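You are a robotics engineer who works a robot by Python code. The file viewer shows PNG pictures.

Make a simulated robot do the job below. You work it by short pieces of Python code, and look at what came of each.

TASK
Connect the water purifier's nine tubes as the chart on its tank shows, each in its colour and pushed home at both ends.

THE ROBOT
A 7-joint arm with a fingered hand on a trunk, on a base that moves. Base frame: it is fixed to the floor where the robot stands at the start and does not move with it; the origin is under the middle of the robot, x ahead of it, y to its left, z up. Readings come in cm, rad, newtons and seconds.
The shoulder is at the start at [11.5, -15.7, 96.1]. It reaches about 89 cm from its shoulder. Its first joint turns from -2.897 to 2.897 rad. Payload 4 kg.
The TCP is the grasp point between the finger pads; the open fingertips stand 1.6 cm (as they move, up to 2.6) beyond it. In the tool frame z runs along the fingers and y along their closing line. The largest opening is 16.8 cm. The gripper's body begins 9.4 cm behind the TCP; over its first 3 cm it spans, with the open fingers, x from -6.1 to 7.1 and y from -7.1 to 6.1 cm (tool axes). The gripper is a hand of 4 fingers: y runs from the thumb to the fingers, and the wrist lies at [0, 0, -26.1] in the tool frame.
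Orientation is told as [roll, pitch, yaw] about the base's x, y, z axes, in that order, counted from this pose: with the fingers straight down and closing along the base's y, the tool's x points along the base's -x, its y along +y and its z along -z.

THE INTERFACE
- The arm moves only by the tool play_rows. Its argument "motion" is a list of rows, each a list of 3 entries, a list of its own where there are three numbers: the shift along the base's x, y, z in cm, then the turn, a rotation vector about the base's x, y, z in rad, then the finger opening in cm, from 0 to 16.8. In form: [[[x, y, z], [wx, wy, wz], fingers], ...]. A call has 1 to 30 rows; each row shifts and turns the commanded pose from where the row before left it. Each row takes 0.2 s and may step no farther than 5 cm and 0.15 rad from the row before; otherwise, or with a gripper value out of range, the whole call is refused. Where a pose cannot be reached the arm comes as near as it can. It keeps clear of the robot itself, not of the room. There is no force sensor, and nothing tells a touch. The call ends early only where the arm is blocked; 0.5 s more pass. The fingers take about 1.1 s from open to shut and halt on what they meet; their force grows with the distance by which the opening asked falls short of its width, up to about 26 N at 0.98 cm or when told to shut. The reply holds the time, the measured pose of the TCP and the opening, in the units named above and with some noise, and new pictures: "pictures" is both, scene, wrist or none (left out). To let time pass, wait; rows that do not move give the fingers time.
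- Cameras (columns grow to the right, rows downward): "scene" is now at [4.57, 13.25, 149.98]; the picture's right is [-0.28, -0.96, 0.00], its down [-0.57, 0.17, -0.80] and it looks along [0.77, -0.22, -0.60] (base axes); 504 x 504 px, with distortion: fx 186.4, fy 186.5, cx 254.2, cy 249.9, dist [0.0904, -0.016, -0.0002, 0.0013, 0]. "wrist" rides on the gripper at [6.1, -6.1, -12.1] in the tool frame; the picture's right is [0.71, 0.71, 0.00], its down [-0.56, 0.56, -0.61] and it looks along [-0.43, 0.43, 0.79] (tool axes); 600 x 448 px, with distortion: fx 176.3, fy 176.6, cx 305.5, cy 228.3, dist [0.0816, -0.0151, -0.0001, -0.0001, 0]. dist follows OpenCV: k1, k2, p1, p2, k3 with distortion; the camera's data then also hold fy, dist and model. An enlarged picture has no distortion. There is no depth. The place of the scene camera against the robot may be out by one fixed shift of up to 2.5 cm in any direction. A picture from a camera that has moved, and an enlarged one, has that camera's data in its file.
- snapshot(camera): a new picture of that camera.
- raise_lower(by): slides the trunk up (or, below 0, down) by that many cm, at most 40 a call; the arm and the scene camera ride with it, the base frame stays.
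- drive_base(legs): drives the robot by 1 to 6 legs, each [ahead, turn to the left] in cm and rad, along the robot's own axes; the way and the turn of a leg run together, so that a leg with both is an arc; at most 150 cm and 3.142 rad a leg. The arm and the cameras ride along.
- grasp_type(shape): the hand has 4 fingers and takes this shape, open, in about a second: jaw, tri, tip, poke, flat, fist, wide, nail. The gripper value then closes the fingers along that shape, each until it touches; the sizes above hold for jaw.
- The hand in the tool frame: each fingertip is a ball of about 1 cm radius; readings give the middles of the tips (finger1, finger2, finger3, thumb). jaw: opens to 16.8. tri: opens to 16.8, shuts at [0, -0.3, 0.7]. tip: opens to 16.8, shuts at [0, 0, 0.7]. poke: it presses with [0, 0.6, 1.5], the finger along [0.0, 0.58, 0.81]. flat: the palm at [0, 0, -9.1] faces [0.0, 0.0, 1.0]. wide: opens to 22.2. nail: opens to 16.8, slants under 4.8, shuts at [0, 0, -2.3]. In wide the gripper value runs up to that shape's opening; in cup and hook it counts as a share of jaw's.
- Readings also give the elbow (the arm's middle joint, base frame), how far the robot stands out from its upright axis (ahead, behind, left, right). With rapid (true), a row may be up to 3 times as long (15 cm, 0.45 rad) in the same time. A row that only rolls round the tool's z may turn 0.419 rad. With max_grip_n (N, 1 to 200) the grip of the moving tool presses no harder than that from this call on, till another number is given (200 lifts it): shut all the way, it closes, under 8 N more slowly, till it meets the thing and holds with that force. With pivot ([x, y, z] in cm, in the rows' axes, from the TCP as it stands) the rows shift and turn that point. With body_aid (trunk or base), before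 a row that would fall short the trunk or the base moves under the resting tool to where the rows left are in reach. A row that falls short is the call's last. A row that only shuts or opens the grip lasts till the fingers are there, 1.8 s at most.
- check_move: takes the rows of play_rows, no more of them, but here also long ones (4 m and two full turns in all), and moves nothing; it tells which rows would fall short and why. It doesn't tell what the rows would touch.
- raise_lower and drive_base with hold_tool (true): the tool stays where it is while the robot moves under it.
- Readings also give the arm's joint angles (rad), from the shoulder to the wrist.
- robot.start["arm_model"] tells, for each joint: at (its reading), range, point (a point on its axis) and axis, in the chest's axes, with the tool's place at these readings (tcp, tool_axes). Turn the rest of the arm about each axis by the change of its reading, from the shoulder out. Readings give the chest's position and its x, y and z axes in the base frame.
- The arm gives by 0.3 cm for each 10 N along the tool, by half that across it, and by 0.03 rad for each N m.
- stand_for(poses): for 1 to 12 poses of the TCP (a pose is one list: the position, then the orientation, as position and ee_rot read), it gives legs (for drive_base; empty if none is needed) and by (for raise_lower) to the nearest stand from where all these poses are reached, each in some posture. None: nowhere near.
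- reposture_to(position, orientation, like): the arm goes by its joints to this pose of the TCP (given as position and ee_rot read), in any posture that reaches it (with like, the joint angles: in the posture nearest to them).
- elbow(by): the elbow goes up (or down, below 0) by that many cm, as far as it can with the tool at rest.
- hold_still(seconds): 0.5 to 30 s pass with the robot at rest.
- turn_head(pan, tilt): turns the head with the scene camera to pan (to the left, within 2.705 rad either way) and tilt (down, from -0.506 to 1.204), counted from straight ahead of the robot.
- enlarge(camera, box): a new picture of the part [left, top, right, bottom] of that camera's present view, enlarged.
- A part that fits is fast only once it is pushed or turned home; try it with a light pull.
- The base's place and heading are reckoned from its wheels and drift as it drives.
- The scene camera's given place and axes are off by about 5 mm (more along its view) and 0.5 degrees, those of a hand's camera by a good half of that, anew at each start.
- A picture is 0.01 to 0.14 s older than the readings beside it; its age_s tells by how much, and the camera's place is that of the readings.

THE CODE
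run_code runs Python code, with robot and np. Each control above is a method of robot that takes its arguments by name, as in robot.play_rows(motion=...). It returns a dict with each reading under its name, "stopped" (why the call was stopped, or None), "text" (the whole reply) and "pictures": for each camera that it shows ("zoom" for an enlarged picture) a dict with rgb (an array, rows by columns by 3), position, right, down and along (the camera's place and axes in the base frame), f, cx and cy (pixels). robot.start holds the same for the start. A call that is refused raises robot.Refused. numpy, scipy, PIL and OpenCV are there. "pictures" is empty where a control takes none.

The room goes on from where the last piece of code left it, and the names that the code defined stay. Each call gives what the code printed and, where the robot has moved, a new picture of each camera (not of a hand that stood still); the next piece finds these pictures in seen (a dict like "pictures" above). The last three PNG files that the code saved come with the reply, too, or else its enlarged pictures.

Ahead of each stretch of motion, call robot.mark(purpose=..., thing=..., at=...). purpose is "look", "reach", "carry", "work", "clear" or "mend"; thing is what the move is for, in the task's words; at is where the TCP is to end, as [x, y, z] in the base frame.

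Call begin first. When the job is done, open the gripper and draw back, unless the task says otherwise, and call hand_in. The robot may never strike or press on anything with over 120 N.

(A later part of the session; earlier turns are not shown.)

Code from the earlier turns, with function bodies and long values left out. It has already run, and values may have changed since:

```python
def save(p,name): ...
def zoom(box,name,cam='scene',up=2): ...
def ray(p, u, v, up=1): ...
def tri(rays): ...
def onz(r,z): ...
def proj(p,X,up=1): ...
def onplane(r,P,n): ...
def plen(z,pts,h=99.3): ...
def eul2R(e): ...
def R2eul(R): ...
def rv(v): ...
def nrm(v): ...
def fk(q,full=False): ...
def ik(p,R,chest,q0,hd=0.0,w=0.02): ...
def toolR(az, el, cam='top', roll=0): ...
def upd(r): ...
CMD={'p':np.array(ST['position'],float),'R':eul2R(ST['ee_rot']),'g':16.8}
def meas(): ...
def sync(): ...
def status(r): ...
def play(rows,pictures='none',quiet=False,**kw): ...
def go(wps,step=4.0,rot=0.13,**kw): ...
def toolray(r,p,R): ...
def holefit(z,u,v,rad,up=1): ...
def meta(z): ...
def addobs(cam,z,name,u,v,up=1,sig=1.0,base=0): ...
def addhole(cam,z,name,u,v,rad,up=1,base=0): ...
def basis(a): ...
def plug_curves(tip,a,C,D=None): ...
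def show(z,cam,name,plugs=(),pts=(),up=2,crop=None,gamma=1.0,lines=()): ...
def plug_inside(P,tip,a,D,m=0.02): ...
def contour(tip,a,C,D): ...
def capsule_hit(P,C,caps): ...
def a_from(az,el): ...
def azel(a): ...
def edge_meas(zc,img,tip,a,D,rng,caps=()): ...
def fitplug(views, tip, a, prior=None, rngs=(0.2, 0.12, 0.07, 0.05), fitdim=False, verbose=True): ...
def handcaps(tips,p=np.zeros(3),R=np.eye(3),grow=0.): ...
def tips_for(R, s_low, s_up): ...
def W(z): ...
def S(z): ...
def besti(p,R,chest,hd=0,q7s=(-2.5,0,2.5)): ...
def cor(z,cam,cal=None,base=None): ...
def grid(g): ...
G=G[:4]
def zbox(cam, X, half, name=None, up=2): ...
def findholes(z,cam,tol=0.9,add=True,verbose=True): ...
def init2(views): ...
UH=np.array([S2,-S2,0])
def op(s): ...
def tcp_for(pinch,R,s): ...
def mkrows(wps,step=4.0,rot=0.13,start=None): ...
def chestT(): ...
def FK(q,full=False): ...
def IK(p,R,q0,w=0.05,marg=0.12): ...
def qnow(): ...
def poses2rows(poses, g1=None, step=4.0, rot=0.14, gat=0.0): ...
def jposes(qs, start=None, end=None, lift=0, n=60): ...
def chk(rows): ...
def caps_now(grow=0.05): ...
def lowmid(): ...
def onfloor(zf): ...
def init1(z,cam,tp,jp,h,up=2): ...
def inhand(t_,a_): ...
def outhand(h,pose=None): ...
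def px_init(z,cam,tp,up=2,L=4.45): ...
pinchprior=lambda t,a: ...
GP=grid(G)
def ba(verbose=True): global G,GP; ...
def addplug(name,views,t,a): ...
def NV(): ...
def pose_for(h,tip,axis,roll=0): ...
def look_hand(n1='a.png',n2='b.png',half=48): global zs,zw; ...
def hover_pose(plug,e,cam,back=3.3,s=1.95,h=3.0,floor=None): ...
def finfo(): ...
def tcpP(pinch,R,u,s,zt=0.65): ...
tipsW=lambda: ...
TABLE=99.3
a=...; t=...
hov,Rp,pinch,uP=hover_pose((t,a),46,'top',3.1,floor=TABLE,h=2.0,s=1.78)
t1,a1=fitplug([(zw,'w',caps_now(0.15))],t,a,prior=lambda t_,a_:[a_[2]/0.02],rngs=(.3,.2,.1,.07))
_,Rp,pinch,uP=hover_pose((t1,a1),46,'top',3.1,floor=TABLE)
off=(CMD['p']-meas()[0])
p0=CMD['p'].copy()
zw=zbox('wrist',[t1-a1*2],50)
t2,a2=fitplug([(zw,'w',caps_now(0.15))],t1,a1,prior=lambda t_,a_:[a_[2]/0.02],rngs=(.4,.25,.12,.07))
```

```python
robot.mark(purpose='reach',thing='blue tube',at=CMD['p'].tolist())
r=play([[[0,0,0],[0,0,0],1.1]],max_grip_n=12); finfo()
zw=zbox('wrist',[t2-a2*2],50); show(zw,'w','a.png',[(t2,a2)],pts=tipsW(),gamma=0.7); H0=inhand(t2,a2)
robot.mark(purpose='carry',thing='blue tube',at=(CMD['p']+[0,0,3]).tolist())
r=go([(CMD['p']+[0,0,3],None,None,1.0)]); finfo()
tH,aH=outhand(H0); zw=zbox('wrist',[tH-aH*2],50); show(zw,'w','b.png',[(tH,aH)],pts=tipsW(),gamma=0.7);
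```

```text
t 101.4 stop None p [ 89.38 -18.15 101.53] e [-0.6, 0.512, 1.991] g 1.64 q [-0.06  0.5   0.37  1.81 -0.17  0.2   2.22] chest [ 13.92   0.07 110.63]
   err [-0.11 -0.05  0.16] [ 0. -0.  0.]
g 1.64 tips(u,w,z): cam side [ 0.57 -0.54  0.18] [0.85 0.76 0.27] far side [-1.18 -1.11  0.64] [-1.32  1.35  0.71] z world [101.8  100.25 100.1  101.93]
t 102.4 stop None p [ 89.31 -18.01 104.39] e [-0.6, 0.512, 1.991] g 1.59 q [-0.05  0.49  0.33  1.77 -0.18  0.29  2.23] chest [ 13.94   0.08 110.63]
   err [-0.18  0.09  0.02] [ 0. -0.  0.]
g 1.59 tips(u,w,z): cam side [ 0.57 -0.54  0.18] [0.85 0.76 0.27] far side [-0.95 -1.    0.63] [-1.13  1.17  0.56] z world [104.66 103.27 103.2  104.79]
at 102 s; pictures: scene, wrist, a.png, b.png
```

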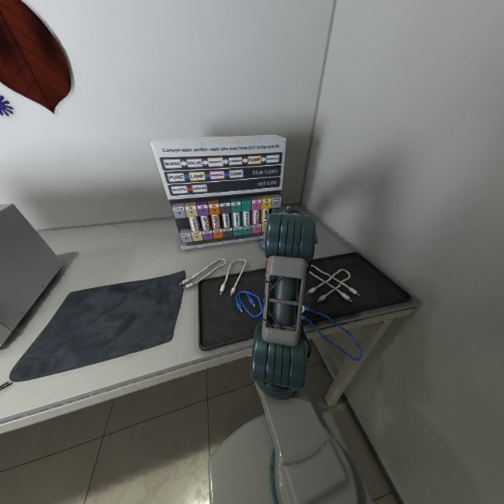

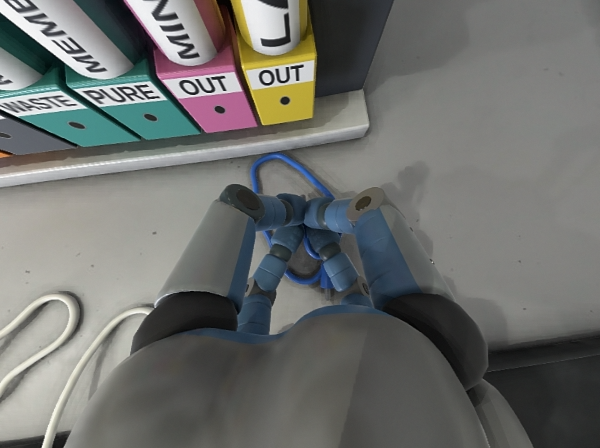

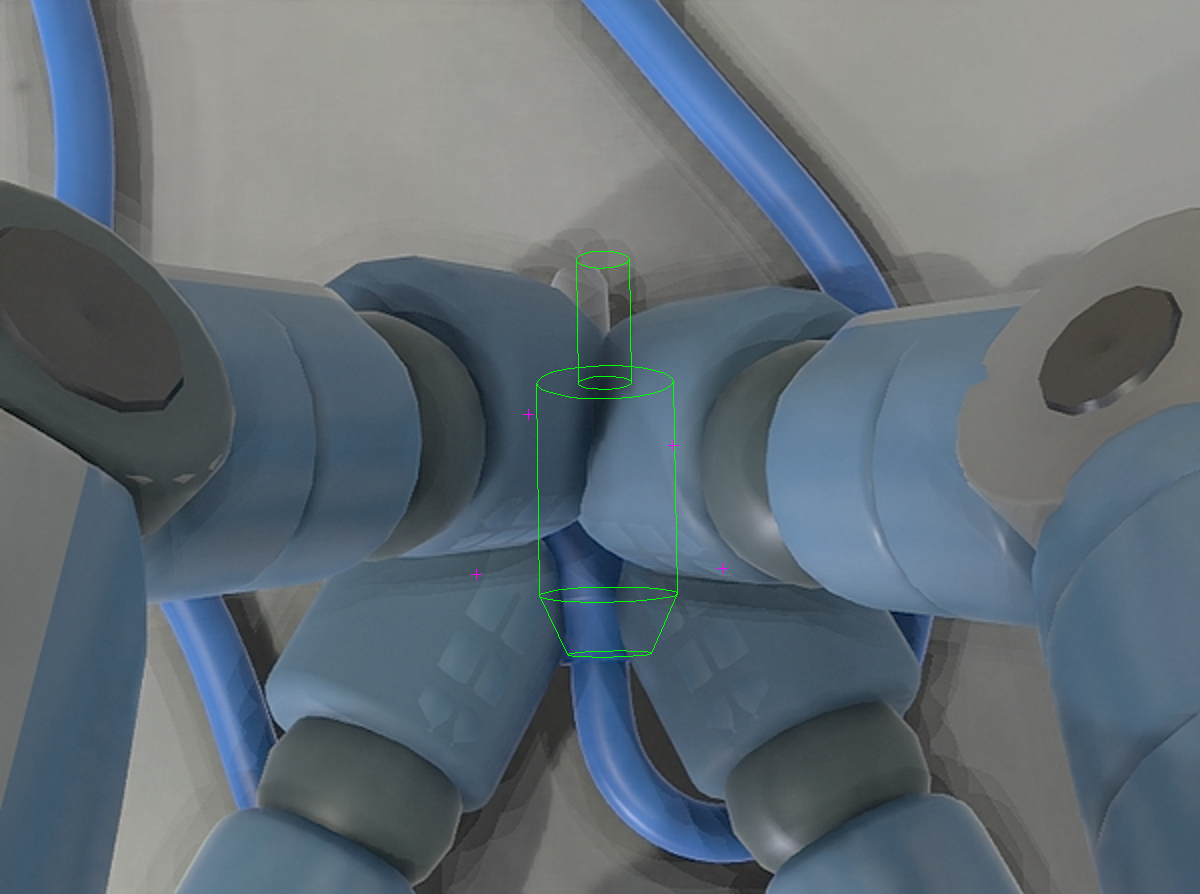

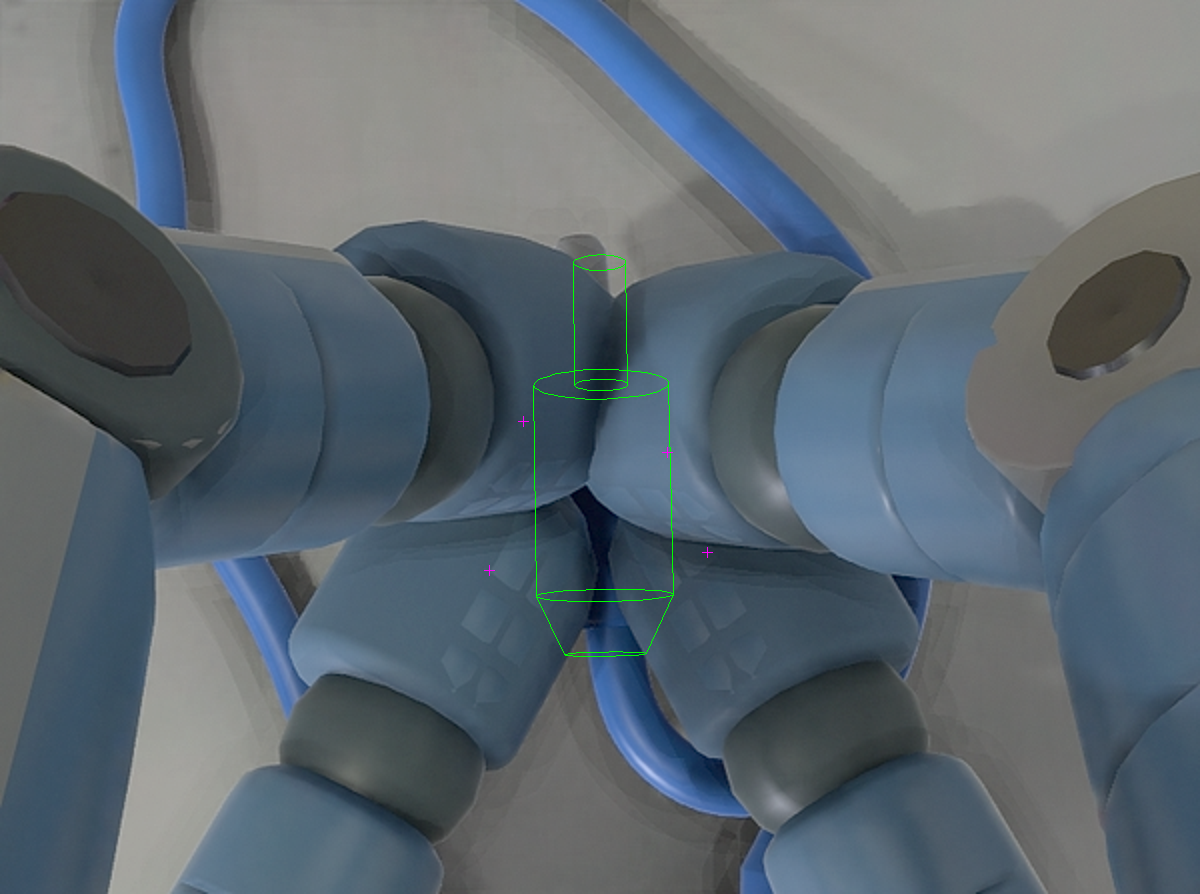

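```python
for i in range(4):
    r=robot.snapshot(camera='wrist'); c=r['pictures']['wrist']; print(list(r.keys()) if i==0 else '',r.get('t'),r.get('position'),c['position'],c['along'].round(4).tolist())
p,R=meas(); print('last reading',p,'cam in tool',R.T@(c['position']-p), (R.T@np.c_[c['right'],c['down'],c['along']]).round(4).tolist())
print(zw['position'],zw['age_s'])
r=robot.check_move(motion=[[[0,0,0],[0,0,0],1.1]]); print(r['text'])
```

```text
['stopped', 'text', 'taken', 'pictures'] None None [ 87.4  -17.67 119.12] [0.1044, -0.0188, -0.9944]
 None None [ 87.4  -17.67 119.12] [0.1044, -0.0188, -0.9944]
 None None [ 87.4  -17.67 119.12] [0.1044, -0.0188, -0.9944]
 None None [ 87.4  -17.67 119.12] [0.1044, -0.0188, -0.9944]
last reading [ 89.31 -18.01 104.39] cam in tool [  6.27  -6.23 -11.95] [[0.7073, -0.5571, -0.4351], [0.7069, 0.5588, 0.4337], [0.0016, -0.6142, 0.7891]]
[ 87.4  -17.67 119.12] 0.027
every row is in reach
fingertips at the last pose, as now bent (base frame): [[89.9, -18.8, 104.8], [89.0, -19.0, 103.4], [89.3, -16.9, 103.3], [90.4, -17.5, 104.8]]
at 102 s; pictures: scene, wrist
```

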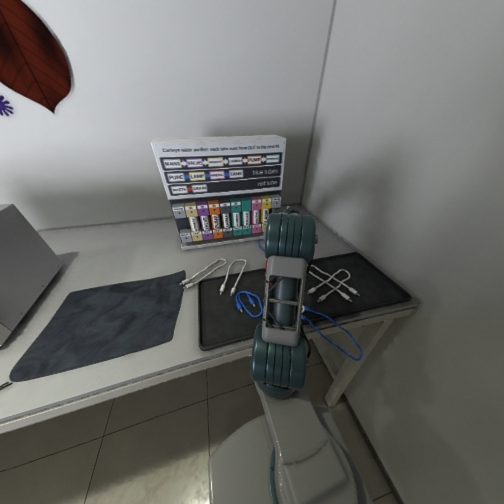

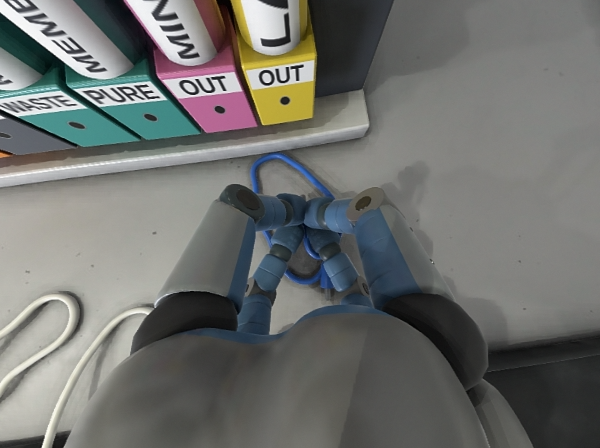

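```python
CT=np.array([6.1,-6.1,-12.1]); RCT=np.c_[nrm([1,1,0]),nrm([-0.558,0.558,-0.6144]),nrm([-0.4345,0.4345,0.789])]
U_,_,V_=np.linalg.svd(RCT); RCT=U_@V_
def hp(z):
    Rc=np.c_[z['right'],z['down'],z['along']]; U,_,Vt=np.linalg.svd(Rc); R=U@Vt@RCT.T
    return np.array(z['position'])-R@CT,R
def meas():
    return hp(robot.snapshot(camera='wrist')['pictures']['wrist'])
def status(r):
    print('t',r['t'],'stop',r['stopped'],'cmd',CMD['p'],'read-cmd',np.array(r['position'])-CMD['p'],'g',r['gripper_width'],'q',np.array(r['joint angles']))
p,R=meas(); print(p,CMD['p'])
zt=p[2]-1.62
A=onz(ray(W(zw),580,243,2),zt); J=onz(ray(W(zw),605,628,2),zt+0.05); print(A,J,np.linalg.norm(A-J),np.degrees(azel(A-J)))
HAND=inhand(A,nrm(A-J))
pB,RB=pose_for(HAND,GP['B8']-NV()*2.5,NV(),0)
rows=mkrows([(CMD['p']+[0.5,0,3],None,None,2),(pB+[-1.5,0,0.7],RB,None,2),(pB,None,None,1.0)])
robot.mark(purpose='carry',thing='blue tube',at=pB.tolist())
r=play(rows); finfo()
tH,aH=outhand(HAND)
zw=zbox('wrist',[tH-aH*4,GP['B8']],15); show(zw,'w','a.png',[(tH,aH)],pts=[GP['B8']],gamma=0.6);
zh=zbox('wrist',[GP['B8'],GP['B6'],tH],25); findholes(zh,'w');
zs=zbox('scene',[tH],42,'b.png')
```

```text
[ 89.56 -18.07 104.42] [ 89.49 -18.1  104.37]
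[ 92.37 -18.34 102.8 ] [ 88.36 -17.79 102.85] 4.048229342637915 [-7.74 -0.71]
t 104.3 stop None cmd [ 93.47 -18.13 107.75] read-cmd [-0.01  0.14  0.11] g 1.59 q [-0.01  0.42  0.41  1.53 -0.19  0.43  2.17]
   err [0.12 0.03 0.1 ] [0. 0. 0.]
g 1.59 tips(u,w,z): cam side [ 0.57 -0.54  0.18] [0.85 0.76 0.27] far side [-0.95 -1.    0.63] [-1.13  1.17  0.56] z world [108.13 106.77 106.56 108.18]
w holes(dy,dz,dia) {'B6': (-0.07, -0.02, 0.7), 'B7': (-0.03, -0.01, 0.7), 'B8': (-0.0, 0.0, 0.7)}
at 105 s; pictures: scene, wrist, a.png, b.png
```

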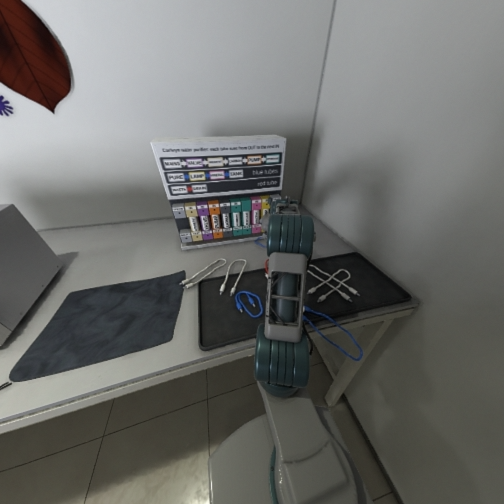

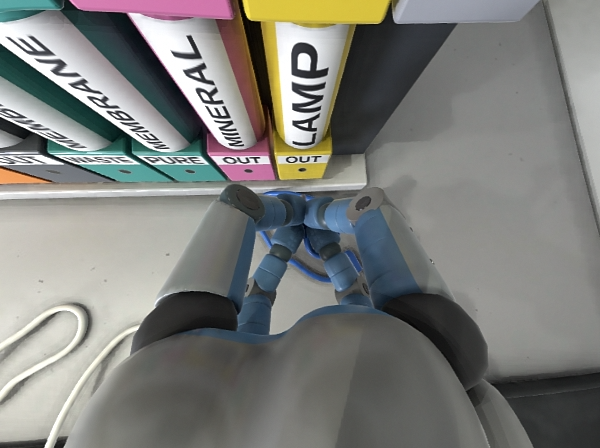

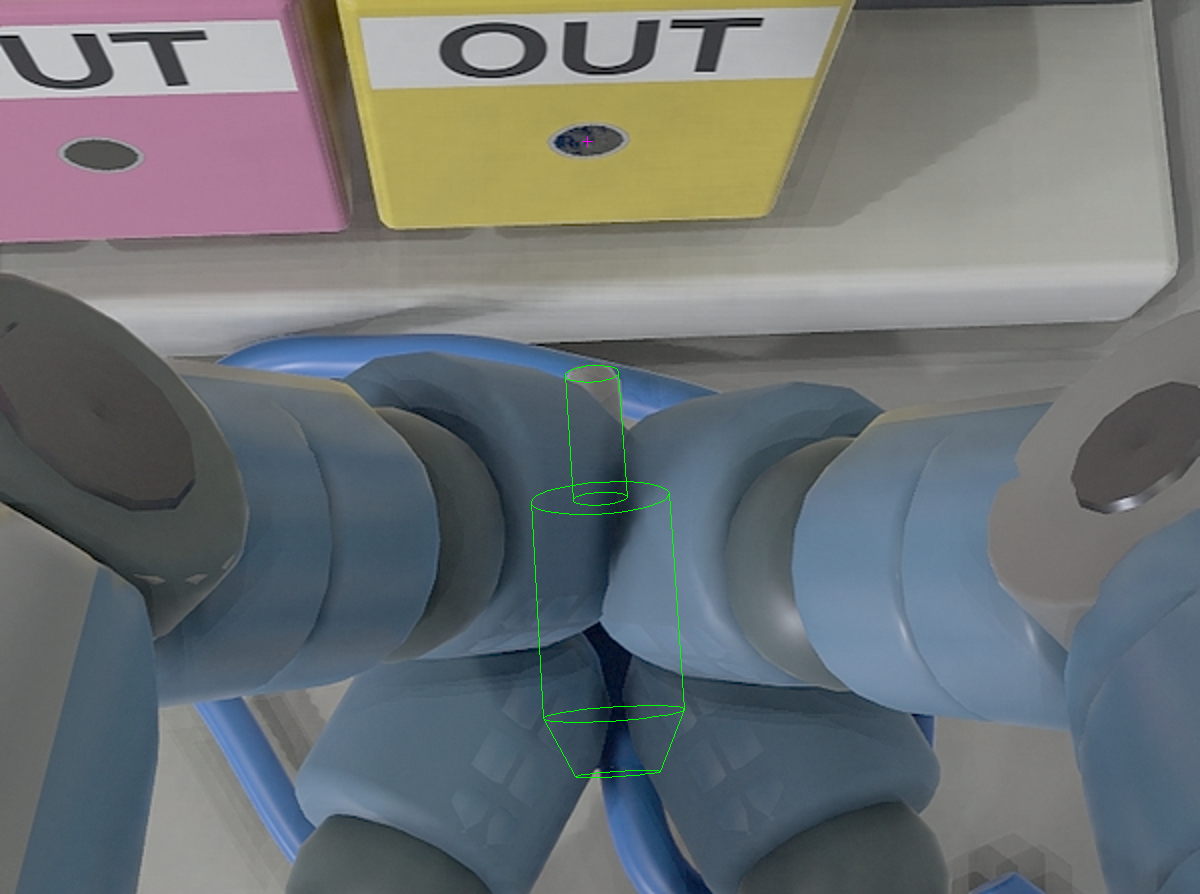

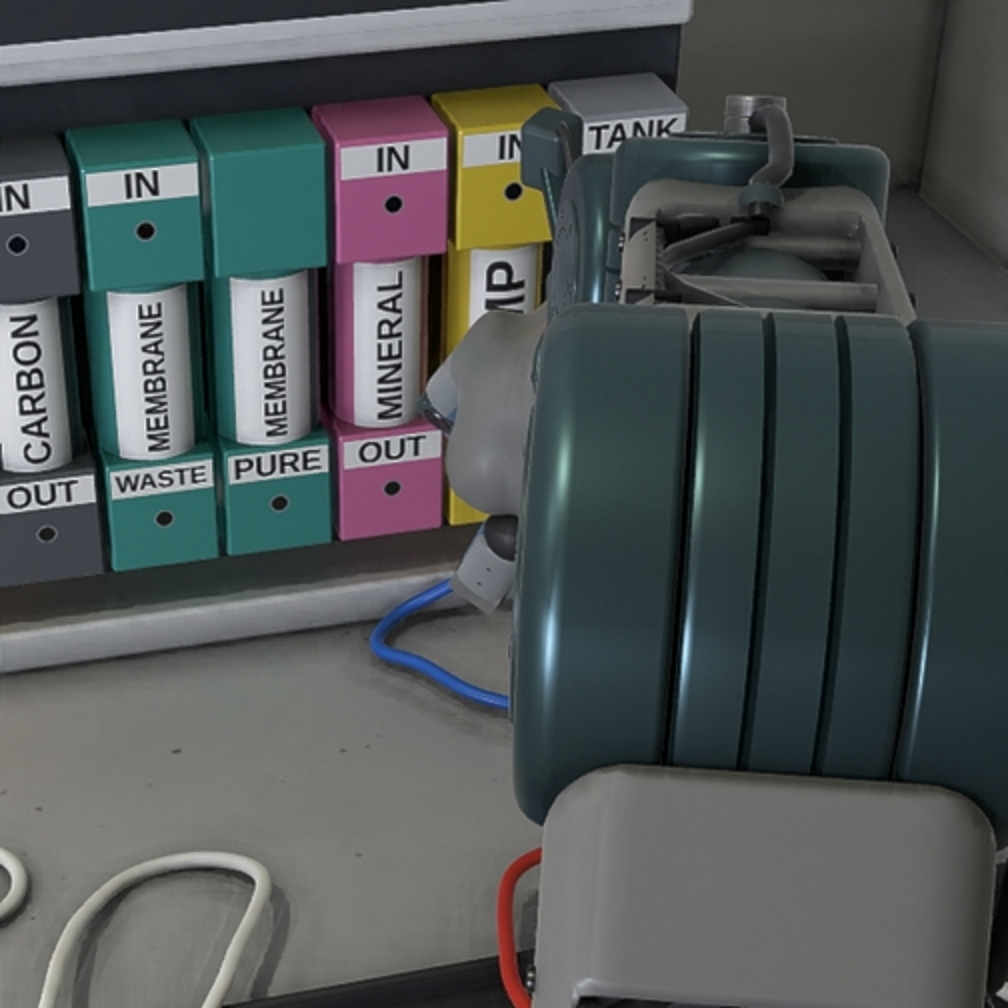

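```python
def tiperr(port):
    tH,aH=outhand(HAND); d=tH-GP[port]; n=NV(); ey=np.array([-n[1],n[0],0]); return np.array([d@n,d@ey,d[2]])
def shot(port,name,half=22,gamma=0.6):
    global zw
    tH,aH=outhand(HAND); zw=zbox('wrist',[tH-aH*3.8,GP[port]],half); show(zw,'w',name,[(tH,aH)],pts=[GP[port]],gamma=gamma,crop=[130,0,470,447]); print('tip-port (in,left,up)',tiperr(port))
pN,_=pose_for(HAND,GP['B8']-NV()*0.3,NV(),0)
robot.mark(purpose='work',thing='blue tube',at=(pN+NV()*1.6).tolist())
r=go([(pN-[0,0.03,0.05],None,None,0.8)]); shot('B8','a.png')
r=go([(CMD['p']+NV()*0.8,None,None,0.3)]); finfo(); shot('B8','b.png')
```

```text
t 105.7 stop None cmd [ 95.67 -18.24 107.7 ] read-cmd [-0.11 -0.1   0.13] g 1.59 q [ 0.    0.38  0.49  1.41 -0.17  0.47  2.19]
   err [ 0.07 -0.09  0.03] [0. 0. 0.]
tip-port (in,left,up) [-0.25 -0.1  -0.  ]
t 106.8 stop None cmd [ 96.47 -18.27 107.7 ] read-cmd [-0.11 -0.07  0.02] g 1.59 q [ 0.    0.37  0.51  1.37 -0.17  0.48  2.19]
   err [-0.16 -0.03  0.01] [0.   0.01 0.  ]
g 1.59 tips(u,w,z): cam side [ 0.57 -0.54  0.18] [0.85 0.76 0.27] far side [-0.95 -1.    0.63] [-1.13  1.17  0.56] z world [108.01 106.65 106.43 108.05]
tip-port (in,left,up) [ 0.33 -0.05 -0.06]
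at 107 s; pictures: scene, wrist, a.png, b.png
```

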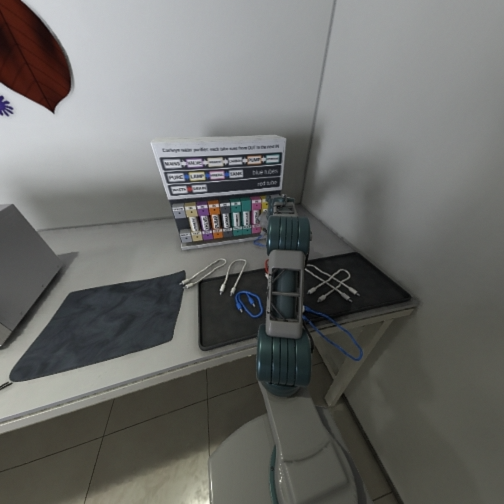

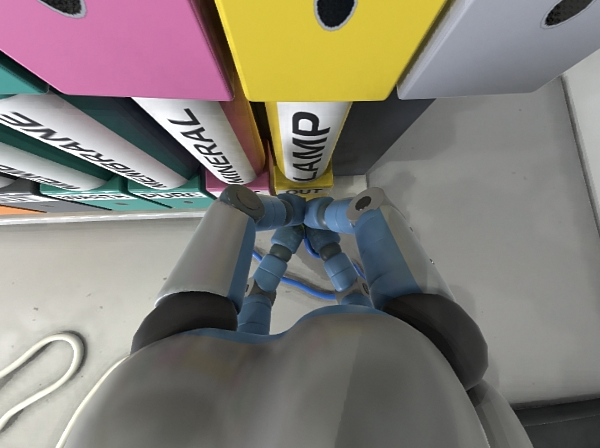

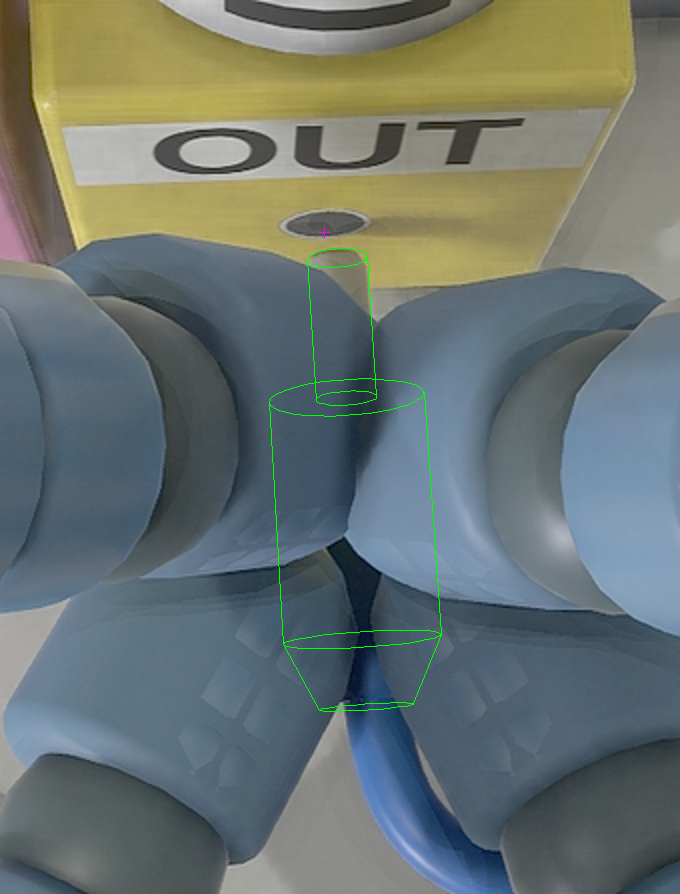

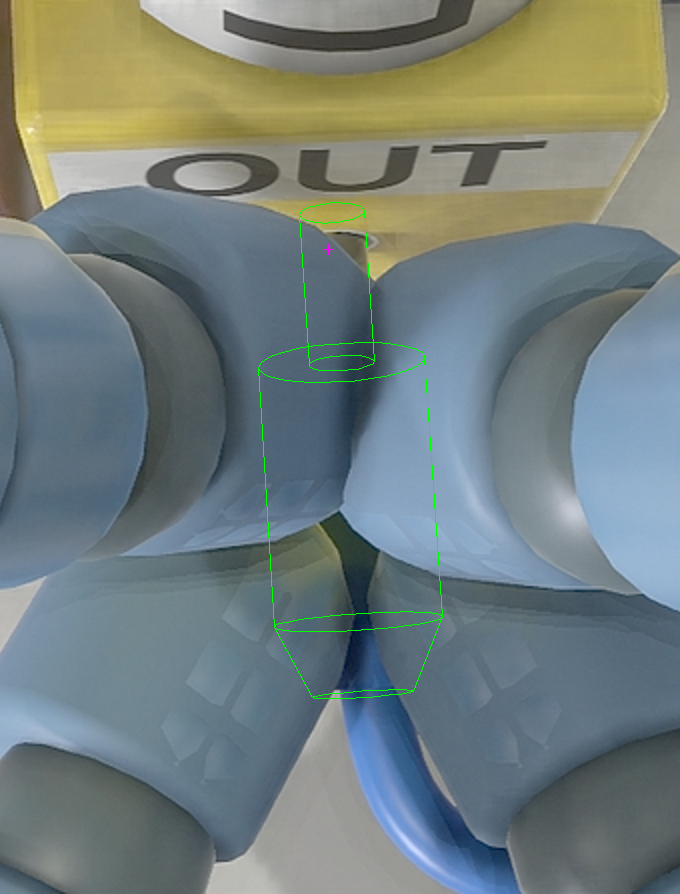

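```python
r=go([(CMD['p']+NV()*0.6,None,None,0.3)]); finfo(); shot('B8','a.png')
r=go([(CMD['p']+NV()*0.6,None,None,0.3)]); finfo(); shot('B8','b.png')
zs=zbox('scene',[GP['B8']],42,'c.png',up=1)
```

```text
t 107.5 stop None cmd [ 97.07 -18.29 107.7 ] read-cmd [-0.35  0.05  0.05] g 1.59 q [ 0.01  0.36  0.53  1.34 -0.16  0.49  2.2 ]
   err [-0.26 -0.03  0.04] [0.   0.01 0.  ]
g 1.59 tips(u,w,z): cam side [ 0.57 -0.54  0.18] [0.85 0.76 0.27] far side [-0.95 -1.    0.63] [-1.13  1.17  0.56] z world [108.05 106.69 106.47 108.09]
tip-port (in,left,up) [ 0.83 -0.06 -0.03]
t 108.1 stop None cmd [ 97.67 -18.32 107.7 ] read-cmd [-0.58 -0.    0.16] g 1.61 q [ 0.01  0.35  0.55  1.31 -0.16  0.51  2.2 ]
   err [-0.48  0.04  0.12] [0.   0.01 0.  ]
g 1.61 tips(u,w,z): cam side [ 0.57 -0.54  0.18] [0.85 0.76 0.27] far side [-0.95 -1.    0.63] [-1.13  1.17  0.56] z world [108.13 106.77 106.56 108.17]
tip-port (in,left,up) [ 1.09 -0.07 -0.04]
at 109 s; pictures: scene, wrist, a.png, b.png, c.png
```

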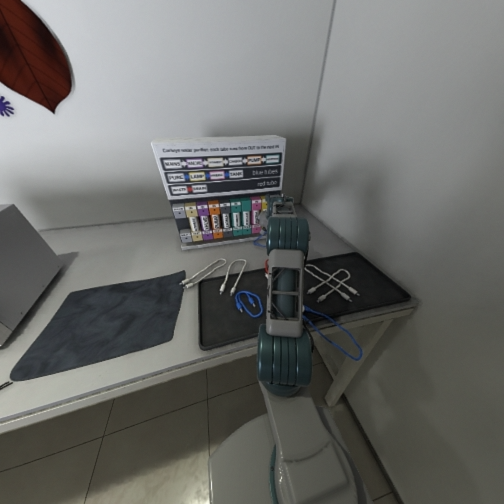

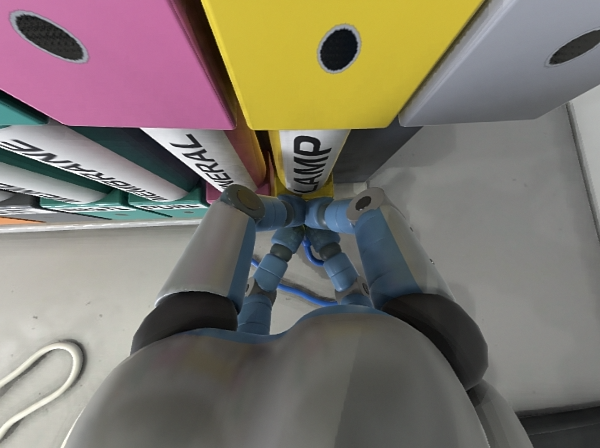

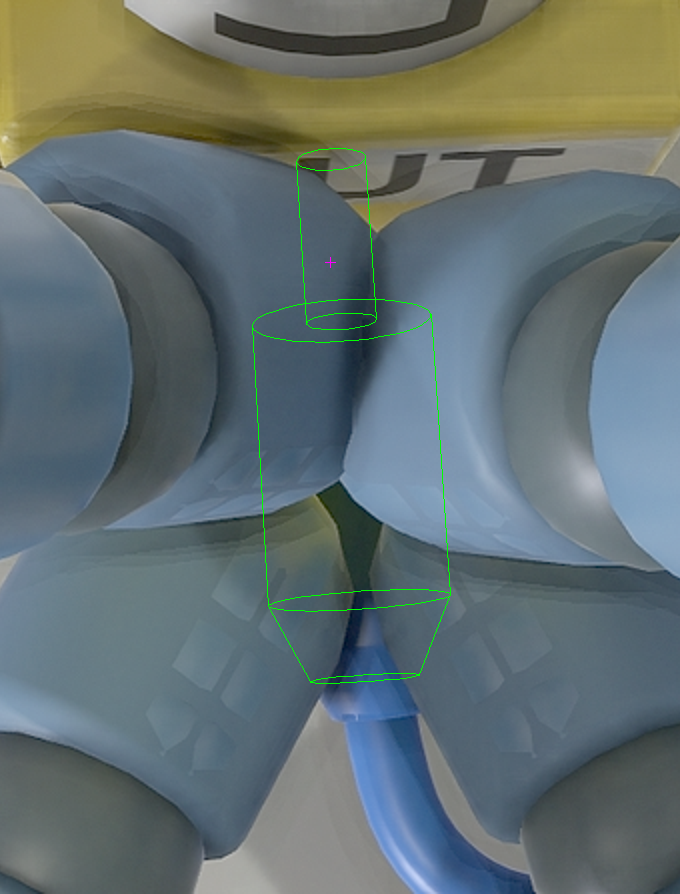

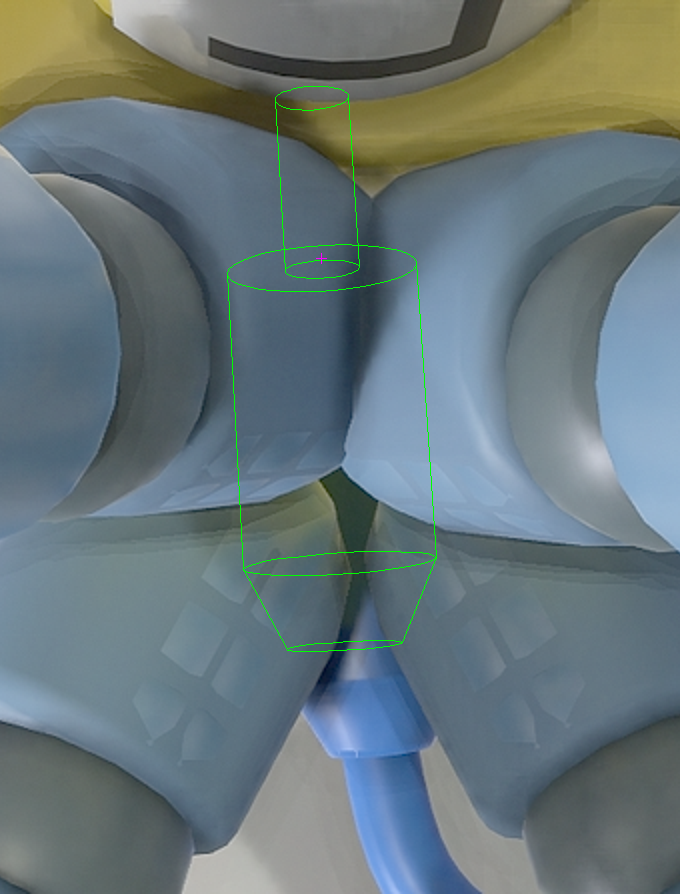

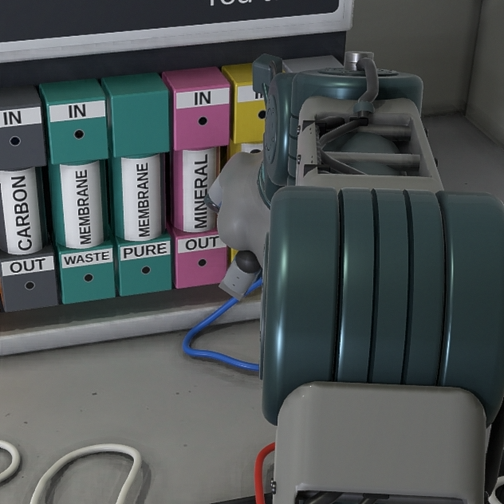

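```python
robot.mark(purpose='mend',thing='blue tube',at=(CMD['p']-NV()*1.5).tolist())
r=go([(CMD['p']-NV()*0.4,None,None),(None,None,3.6),(None,None,None),(CMD['p']-NV()*1.6,None,None,0.6)]); finfo()
zw=zbox('wrist',[GP['B8']-NV()*4,GP['B8']],25)
def portplug(port,depth): return GP[port]+NV()*depth,NV()
show(zw,'w','a.png',[portplug('B8',0.4)],pts=[GP['B8']],gamma=0.6);
```

```text
t 111.2 stop None cmd [ 96.07 -18.26 107.7 ] read-cmd [-0.01 -0.26  0.16] g 3.66 q [ 0.    0.38  0.5   1.4  -0.17  0.46  2.19]
   err [-0.1  -0.13  0.1 ] [ 0. -0.  0.]
g 3.66 tips(u,w,z): cam side [ 2.14 -2.02  0.74] [1.75 1.74 0.49] far side [-1.49 -1.49  0.44] [-1.59  1.55  0.43] z world [108.93 106.54 106.28 108.58]
at 112 s; pictures: scene, wrist, a.png
```

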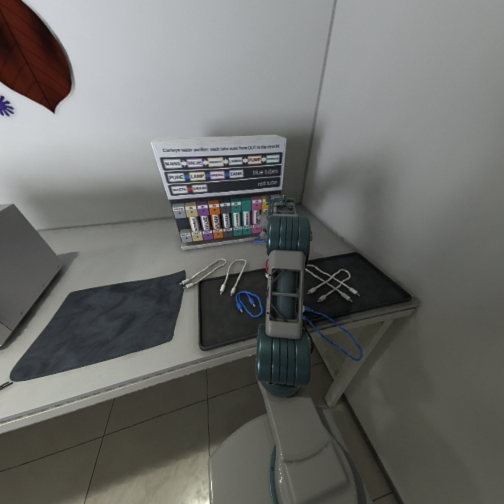

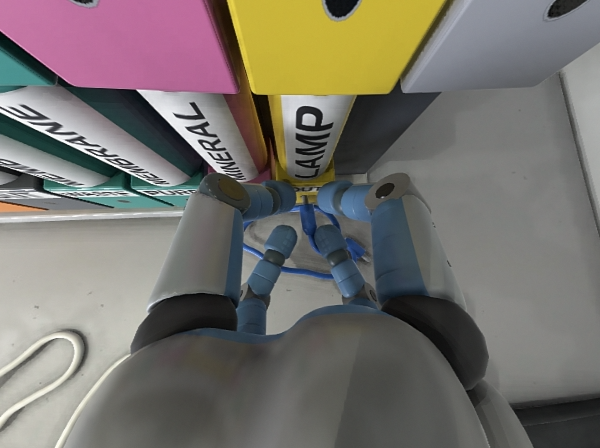

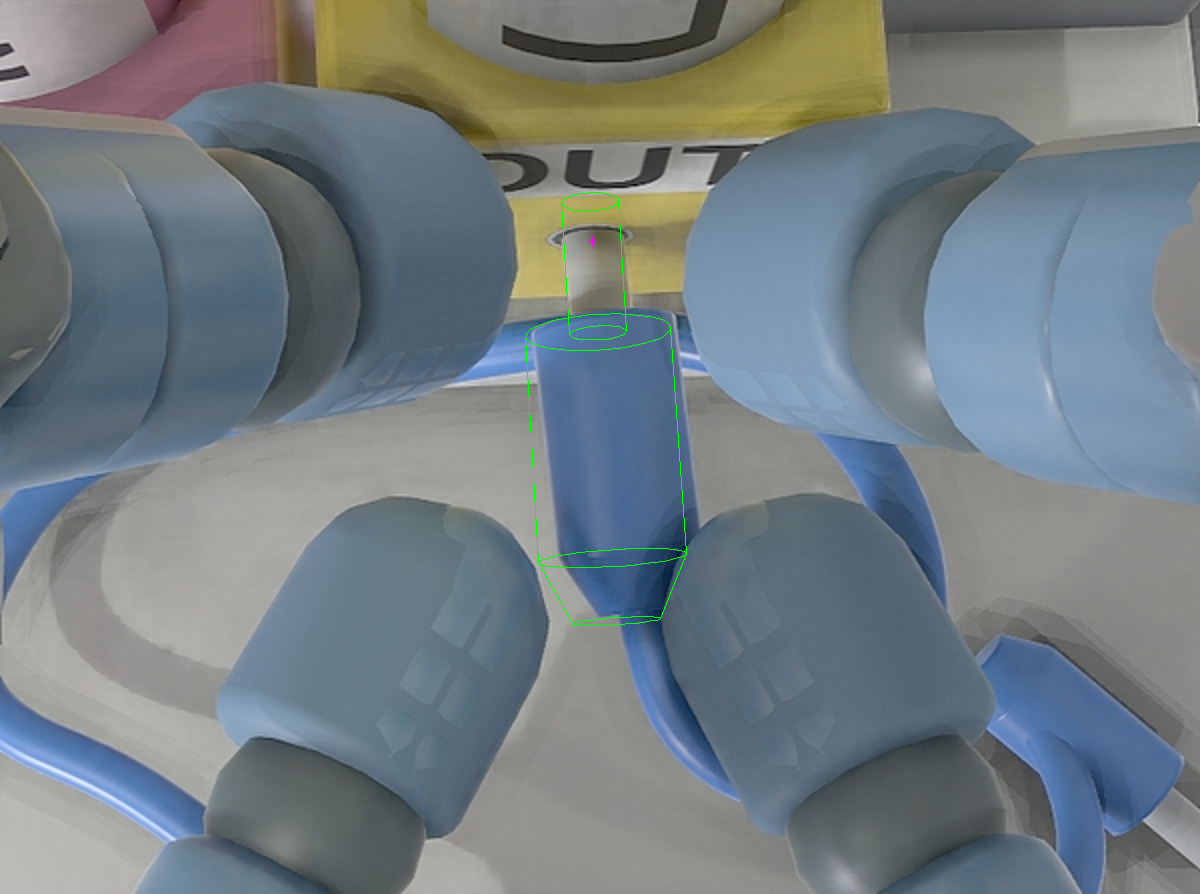

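```python
def localport(port):
    # hole position as seen in the present wrist view (takes up the pose noise)
    names=[n for n in GP if n[0]==port[0] and abs(int(n[1])-int(port[1]))<=2]
    z=zbox('wrist',[GP[n] for n in names],20); h=findholes(z,'w',add=False,verbose=False); return h
print(localport('B8'))
def portprior(port): return lambda t_,a_:np.cross(t_-GP[port],a_)/0.12
tp,ap=fitplug([(zw,'w',caps_now(0.15))],*portplug('B8',0.45),prior=portprior('B8'),rngs=(.3,.2,.1,.07))
print('depth',(tp-GP['B8'])@NV(),tp-GP['B8'], 'axis z at junction',(tp-ap*4.11)[2])
show(zw,'w','a.png',[(tp,ap)],pts=tipsW(),gamma=0.6,crop=[130,0,470,447]);
```

```text
{}
fit tip [ 99.42 -18.37 105.8 ] az,el [1.1 4.5] n [56] med 0.49 sd [0.02 0.01 0.07] [0.22 0.81] {}
depth 0.623735706973449 [ 0.62 -0.05 -0.36] axis z at junction 105.47411646936638
at 112 s; pictures: a.png
```

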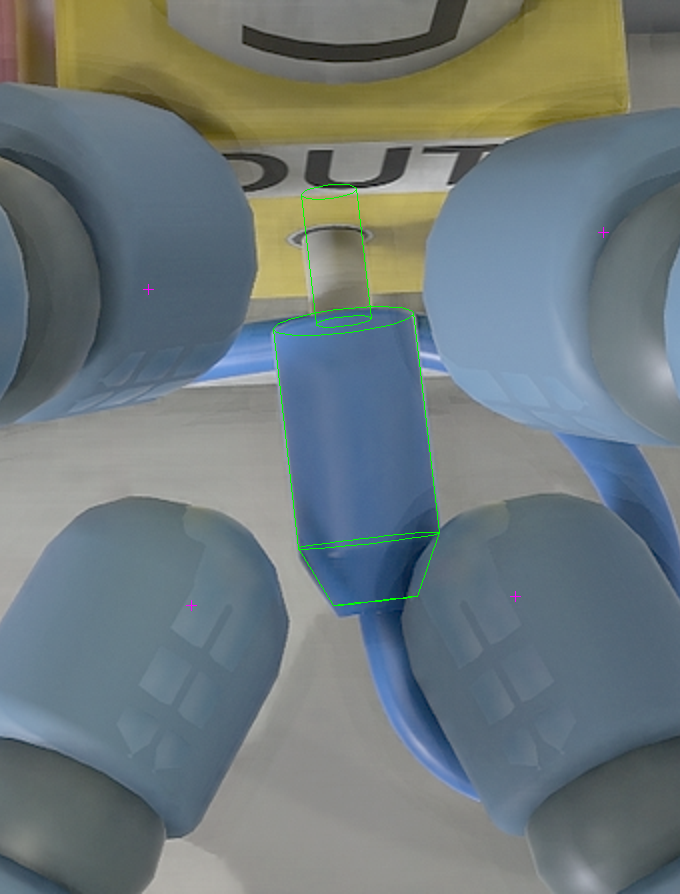

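```python
R=CMD['R']; uP=R@UH
pinch=GP['B8']-NV()*3.15+[0,0,-0.1]
pT=tcpP(pinch,R,uP,1.2,0.55); print(pT)
robot.mark(purpose='work',thing='blue tube',at=(pT+NV()).tolist())
r=go([(pT,None,None)]); finfo()
r=play([[[0,0,0],[0,0,0],0.5]],max_grip_n=200); finfo()
zw=zbox('wrist',[GP['B8']-NV()*4,GP['B8']],25); show(zw,'w','a.png',[portplug('B8',0.45)],pts=tipsW(),gamma=0.6,crop=[130,0,470,447]);
```

```text
[ 96.12 -18.17 107.29]
t 112.7 stop None cmd [ 96.12 -18.17 107.29] read-cmd [-0.21 -0.1   0.18] g 3.63 q [ 0.    0.38  0.5   1.41 -0.17  0.45  2.19]
   err [ 0.03 -0.02  0.19] [-0. -0.  0.]
g 3.63 tips(u,w,z): cam side [ 1.97 -1.9   0.69] [1.9  1.95 0.61] far side [-1.97 -1.97  0.67] [-1.97  1.92  0.74] z world [108.51 105.75 105.44 108.26]
t 117.8 stop None cmd [ 96.12 -18.17 107.29] read-cmd [-0.22 -0.04  0.15] g 1.79 q [-0.    0.38  0.5   1.41 -0.17  0.45  2.19]
   err [-0.01 -0.04 -0.1 ] [0. 0. 0.]
g 1.79 tips(u,w,z): cam side [ 0.69 -0.71  0.34] [0.98 0.98 0.41] far side [-1.26 -1.44  0.73] [-1.22  1.19  0.61] z world [107.48 105.88 105.83 107.53]
at 118 s; pictures: scene, wrist, a.png
```

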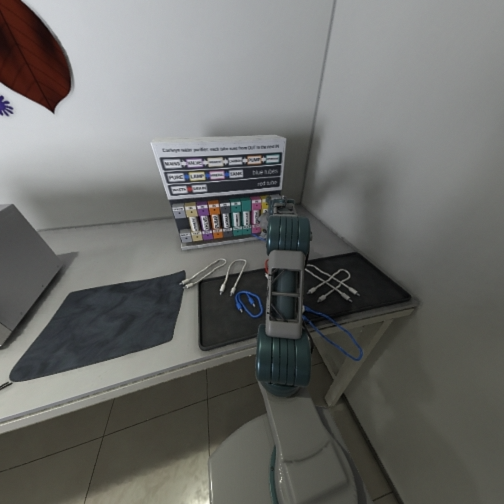

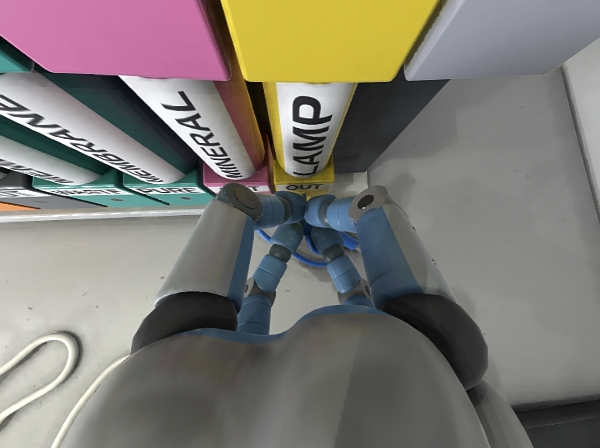

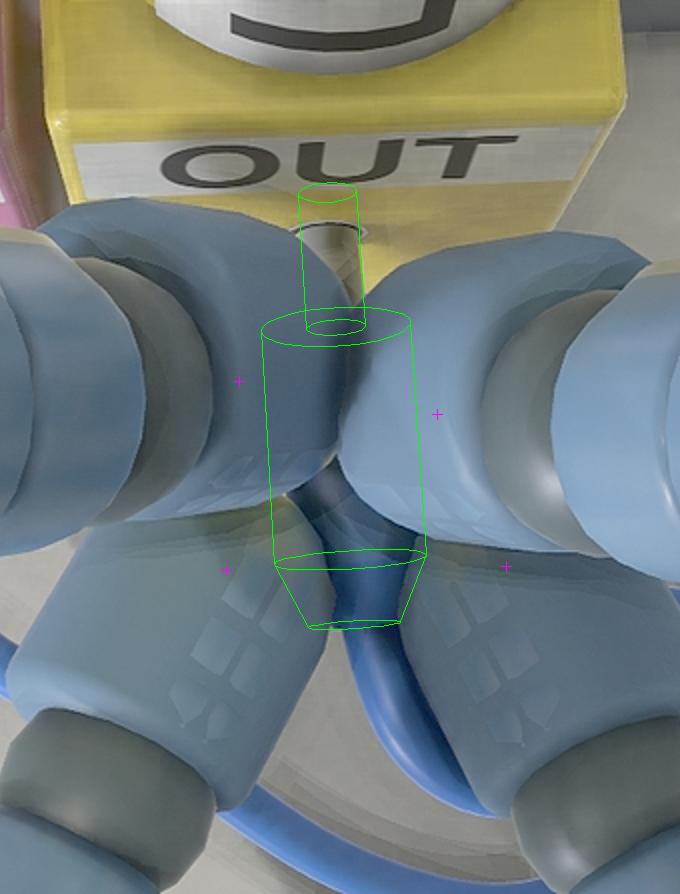

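```python
def portshot(port,name,depth=1.31):
    global zw
    zw=zbox('wrist',[GP[port]-NV()*4,GP[port]],25); show(zw,'w',name,[portplug(port,depth)],pts=[GP[port]],gamma=0.6,crop=[130,0,470,447])
r=go([(CMD['p']+NV()*0.7,None,None,0.35)]); finfo(); portshot('B8','a.png')
r=go([(CMD['p']+NV()*0.6,None,None,0.3)]); finfo(); portshot('B8','b.png')
```

```text
t 121.3 stop None cmd [ 96.82 -18.2  107.29] read-cmd [-0.34  0.08  0.26] g 1.8 q [ 0.    0.36  0.52  1.37 -0.16  0.47  2.19]
   err [-0.28  0.09  0.09] [0.   0.01 0.  ]
g 1.8 tips(u,w,z): cam side [ 0.69 -0.71  0.34] [0.98 0.98 0.41] far side [-1.53 -1.43  0.72] [-1.22  1.19  0.61] z world [107.67 105.9  106.02 107.71]
t 122.9 stop None cmd [ 97.42 -18.22 107.29] read-cmd [-0.64  0.08  0.22] g 1.62 q [ 0.01  0.35  0.55  1.33 -0.16  0.49  2.2 ]
   err [-0.45  0.07  0.13] [0.   0.01 0.  ]
g 1.62 tips(u,w,z): cam side [ 0.51 -0.47  0.21] [0.77 0.78 0.29] far side [-1.06 -1.12  0.53] [-1.07  1.07  0.58] z world [107.66 106.37 106.19 107.7 ]
at 123 s; pictures: scene, wrist, a.png, b.png
```

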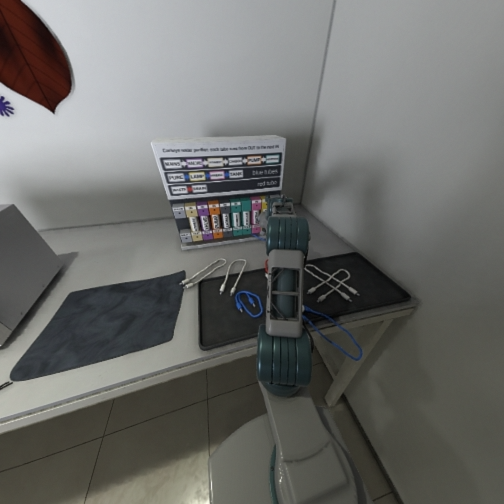

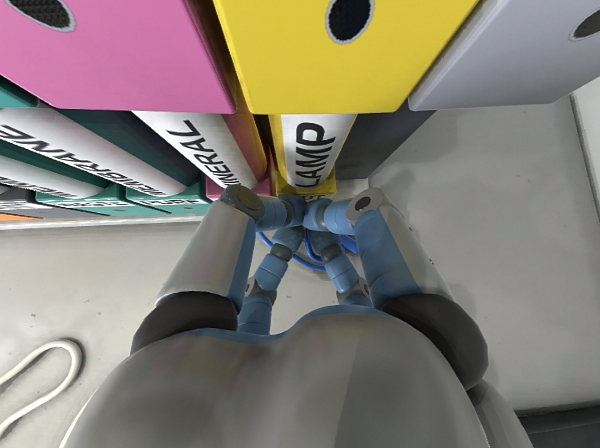

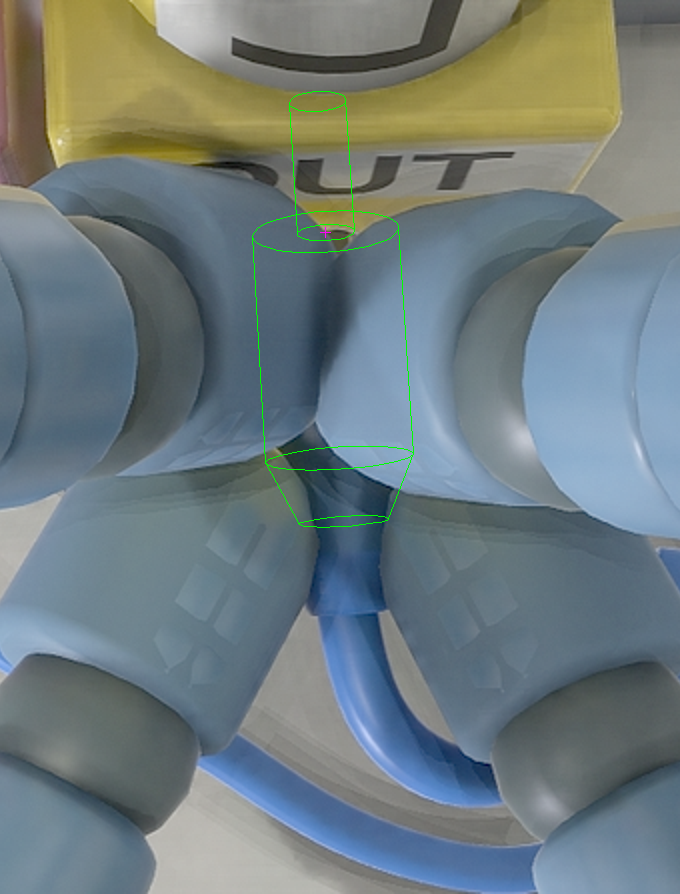

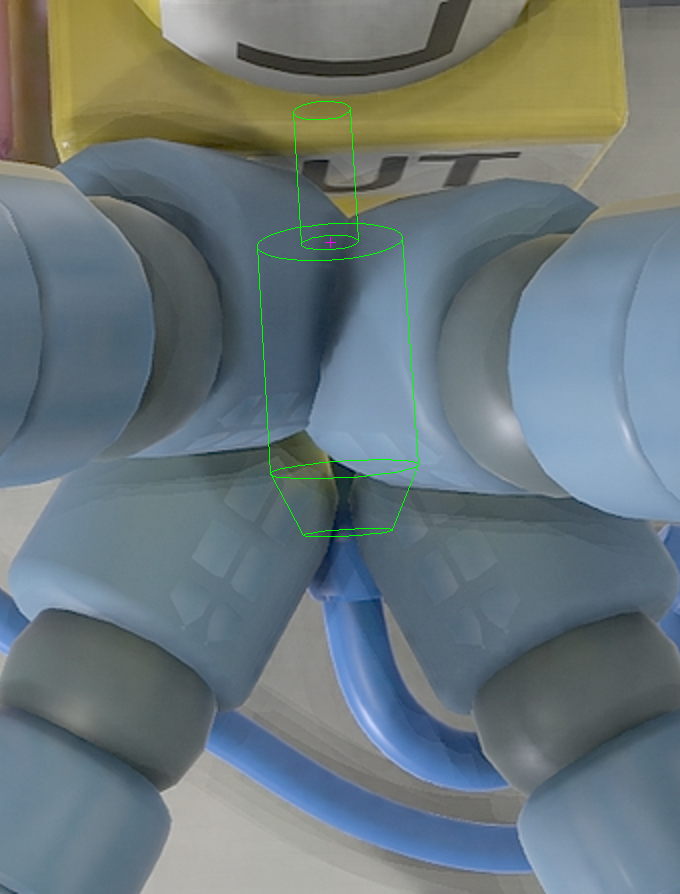

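```python
def chuck_pose(port,dist,e=10,roll=0):
    R=toolR(np.degrees(G[3]),e,'top',roll); return GP[port]-NV()*dist-R[:,2]*0.65,R
pC,RC=chuck_pose('B8',2.9)
robot.mark(purpose='work',thing='blue tube',at=pC.tolist())
r=go([(CMD['p']-NV()*0.5,None,None),(None,None,3.8),(None,None,None)],quiet=True)
rows=mkrows([(pC,RC,None)],rot=0.1); chk(rows); r=play(rows); finfo()
zw=zbox('wrist',[GP['B8']-NV()*4,GP['B8']],30)
tp,ap=fitplug([(zw,'w',caps_now(0.15))],*portplug('B8',0.7),prior=lambda t_,a_:np.cross(t_-GP['B8'],a_)/0.03,rngs=(.4,.3,.2,.1,.07)); print('depth',(tp-GP['B8'])@NV())
show(zw,'w','a.png',[(tp,ap)],pts=[GP['B8']],gamma=0.6);
```

```text
7 rows: every row is in reach
t 127.1 stop None cmd [ 95.26 -18.19 106.27] read-cmd [-0.14  0.09  0.14] g 3.71 q [ 0.06  0.51  0.58  1.92 -0.66 -0.61  1.83]
   err [-0.04  0.11  0.22] [-0.  0. -0.]
g 3.71 tips(u,w,z): cam side [ 1.99 -2.08  0.69] [2.02 2.09 0.75] far side [-2.   -1.97  0.65] [-1.94  1.94  0.8 ] z world [108.34 104.41 104.43 108.33]
fit tip [ 99.74 -18.33 106.55] az,el [ 1.9 21.8] n [53] med 0.6 sd [0.03 0.01 0.03] [0.35 0.68] {}
depth 0.9363571131985565
at 127 s; pictures: scene, wrist, a.png
```

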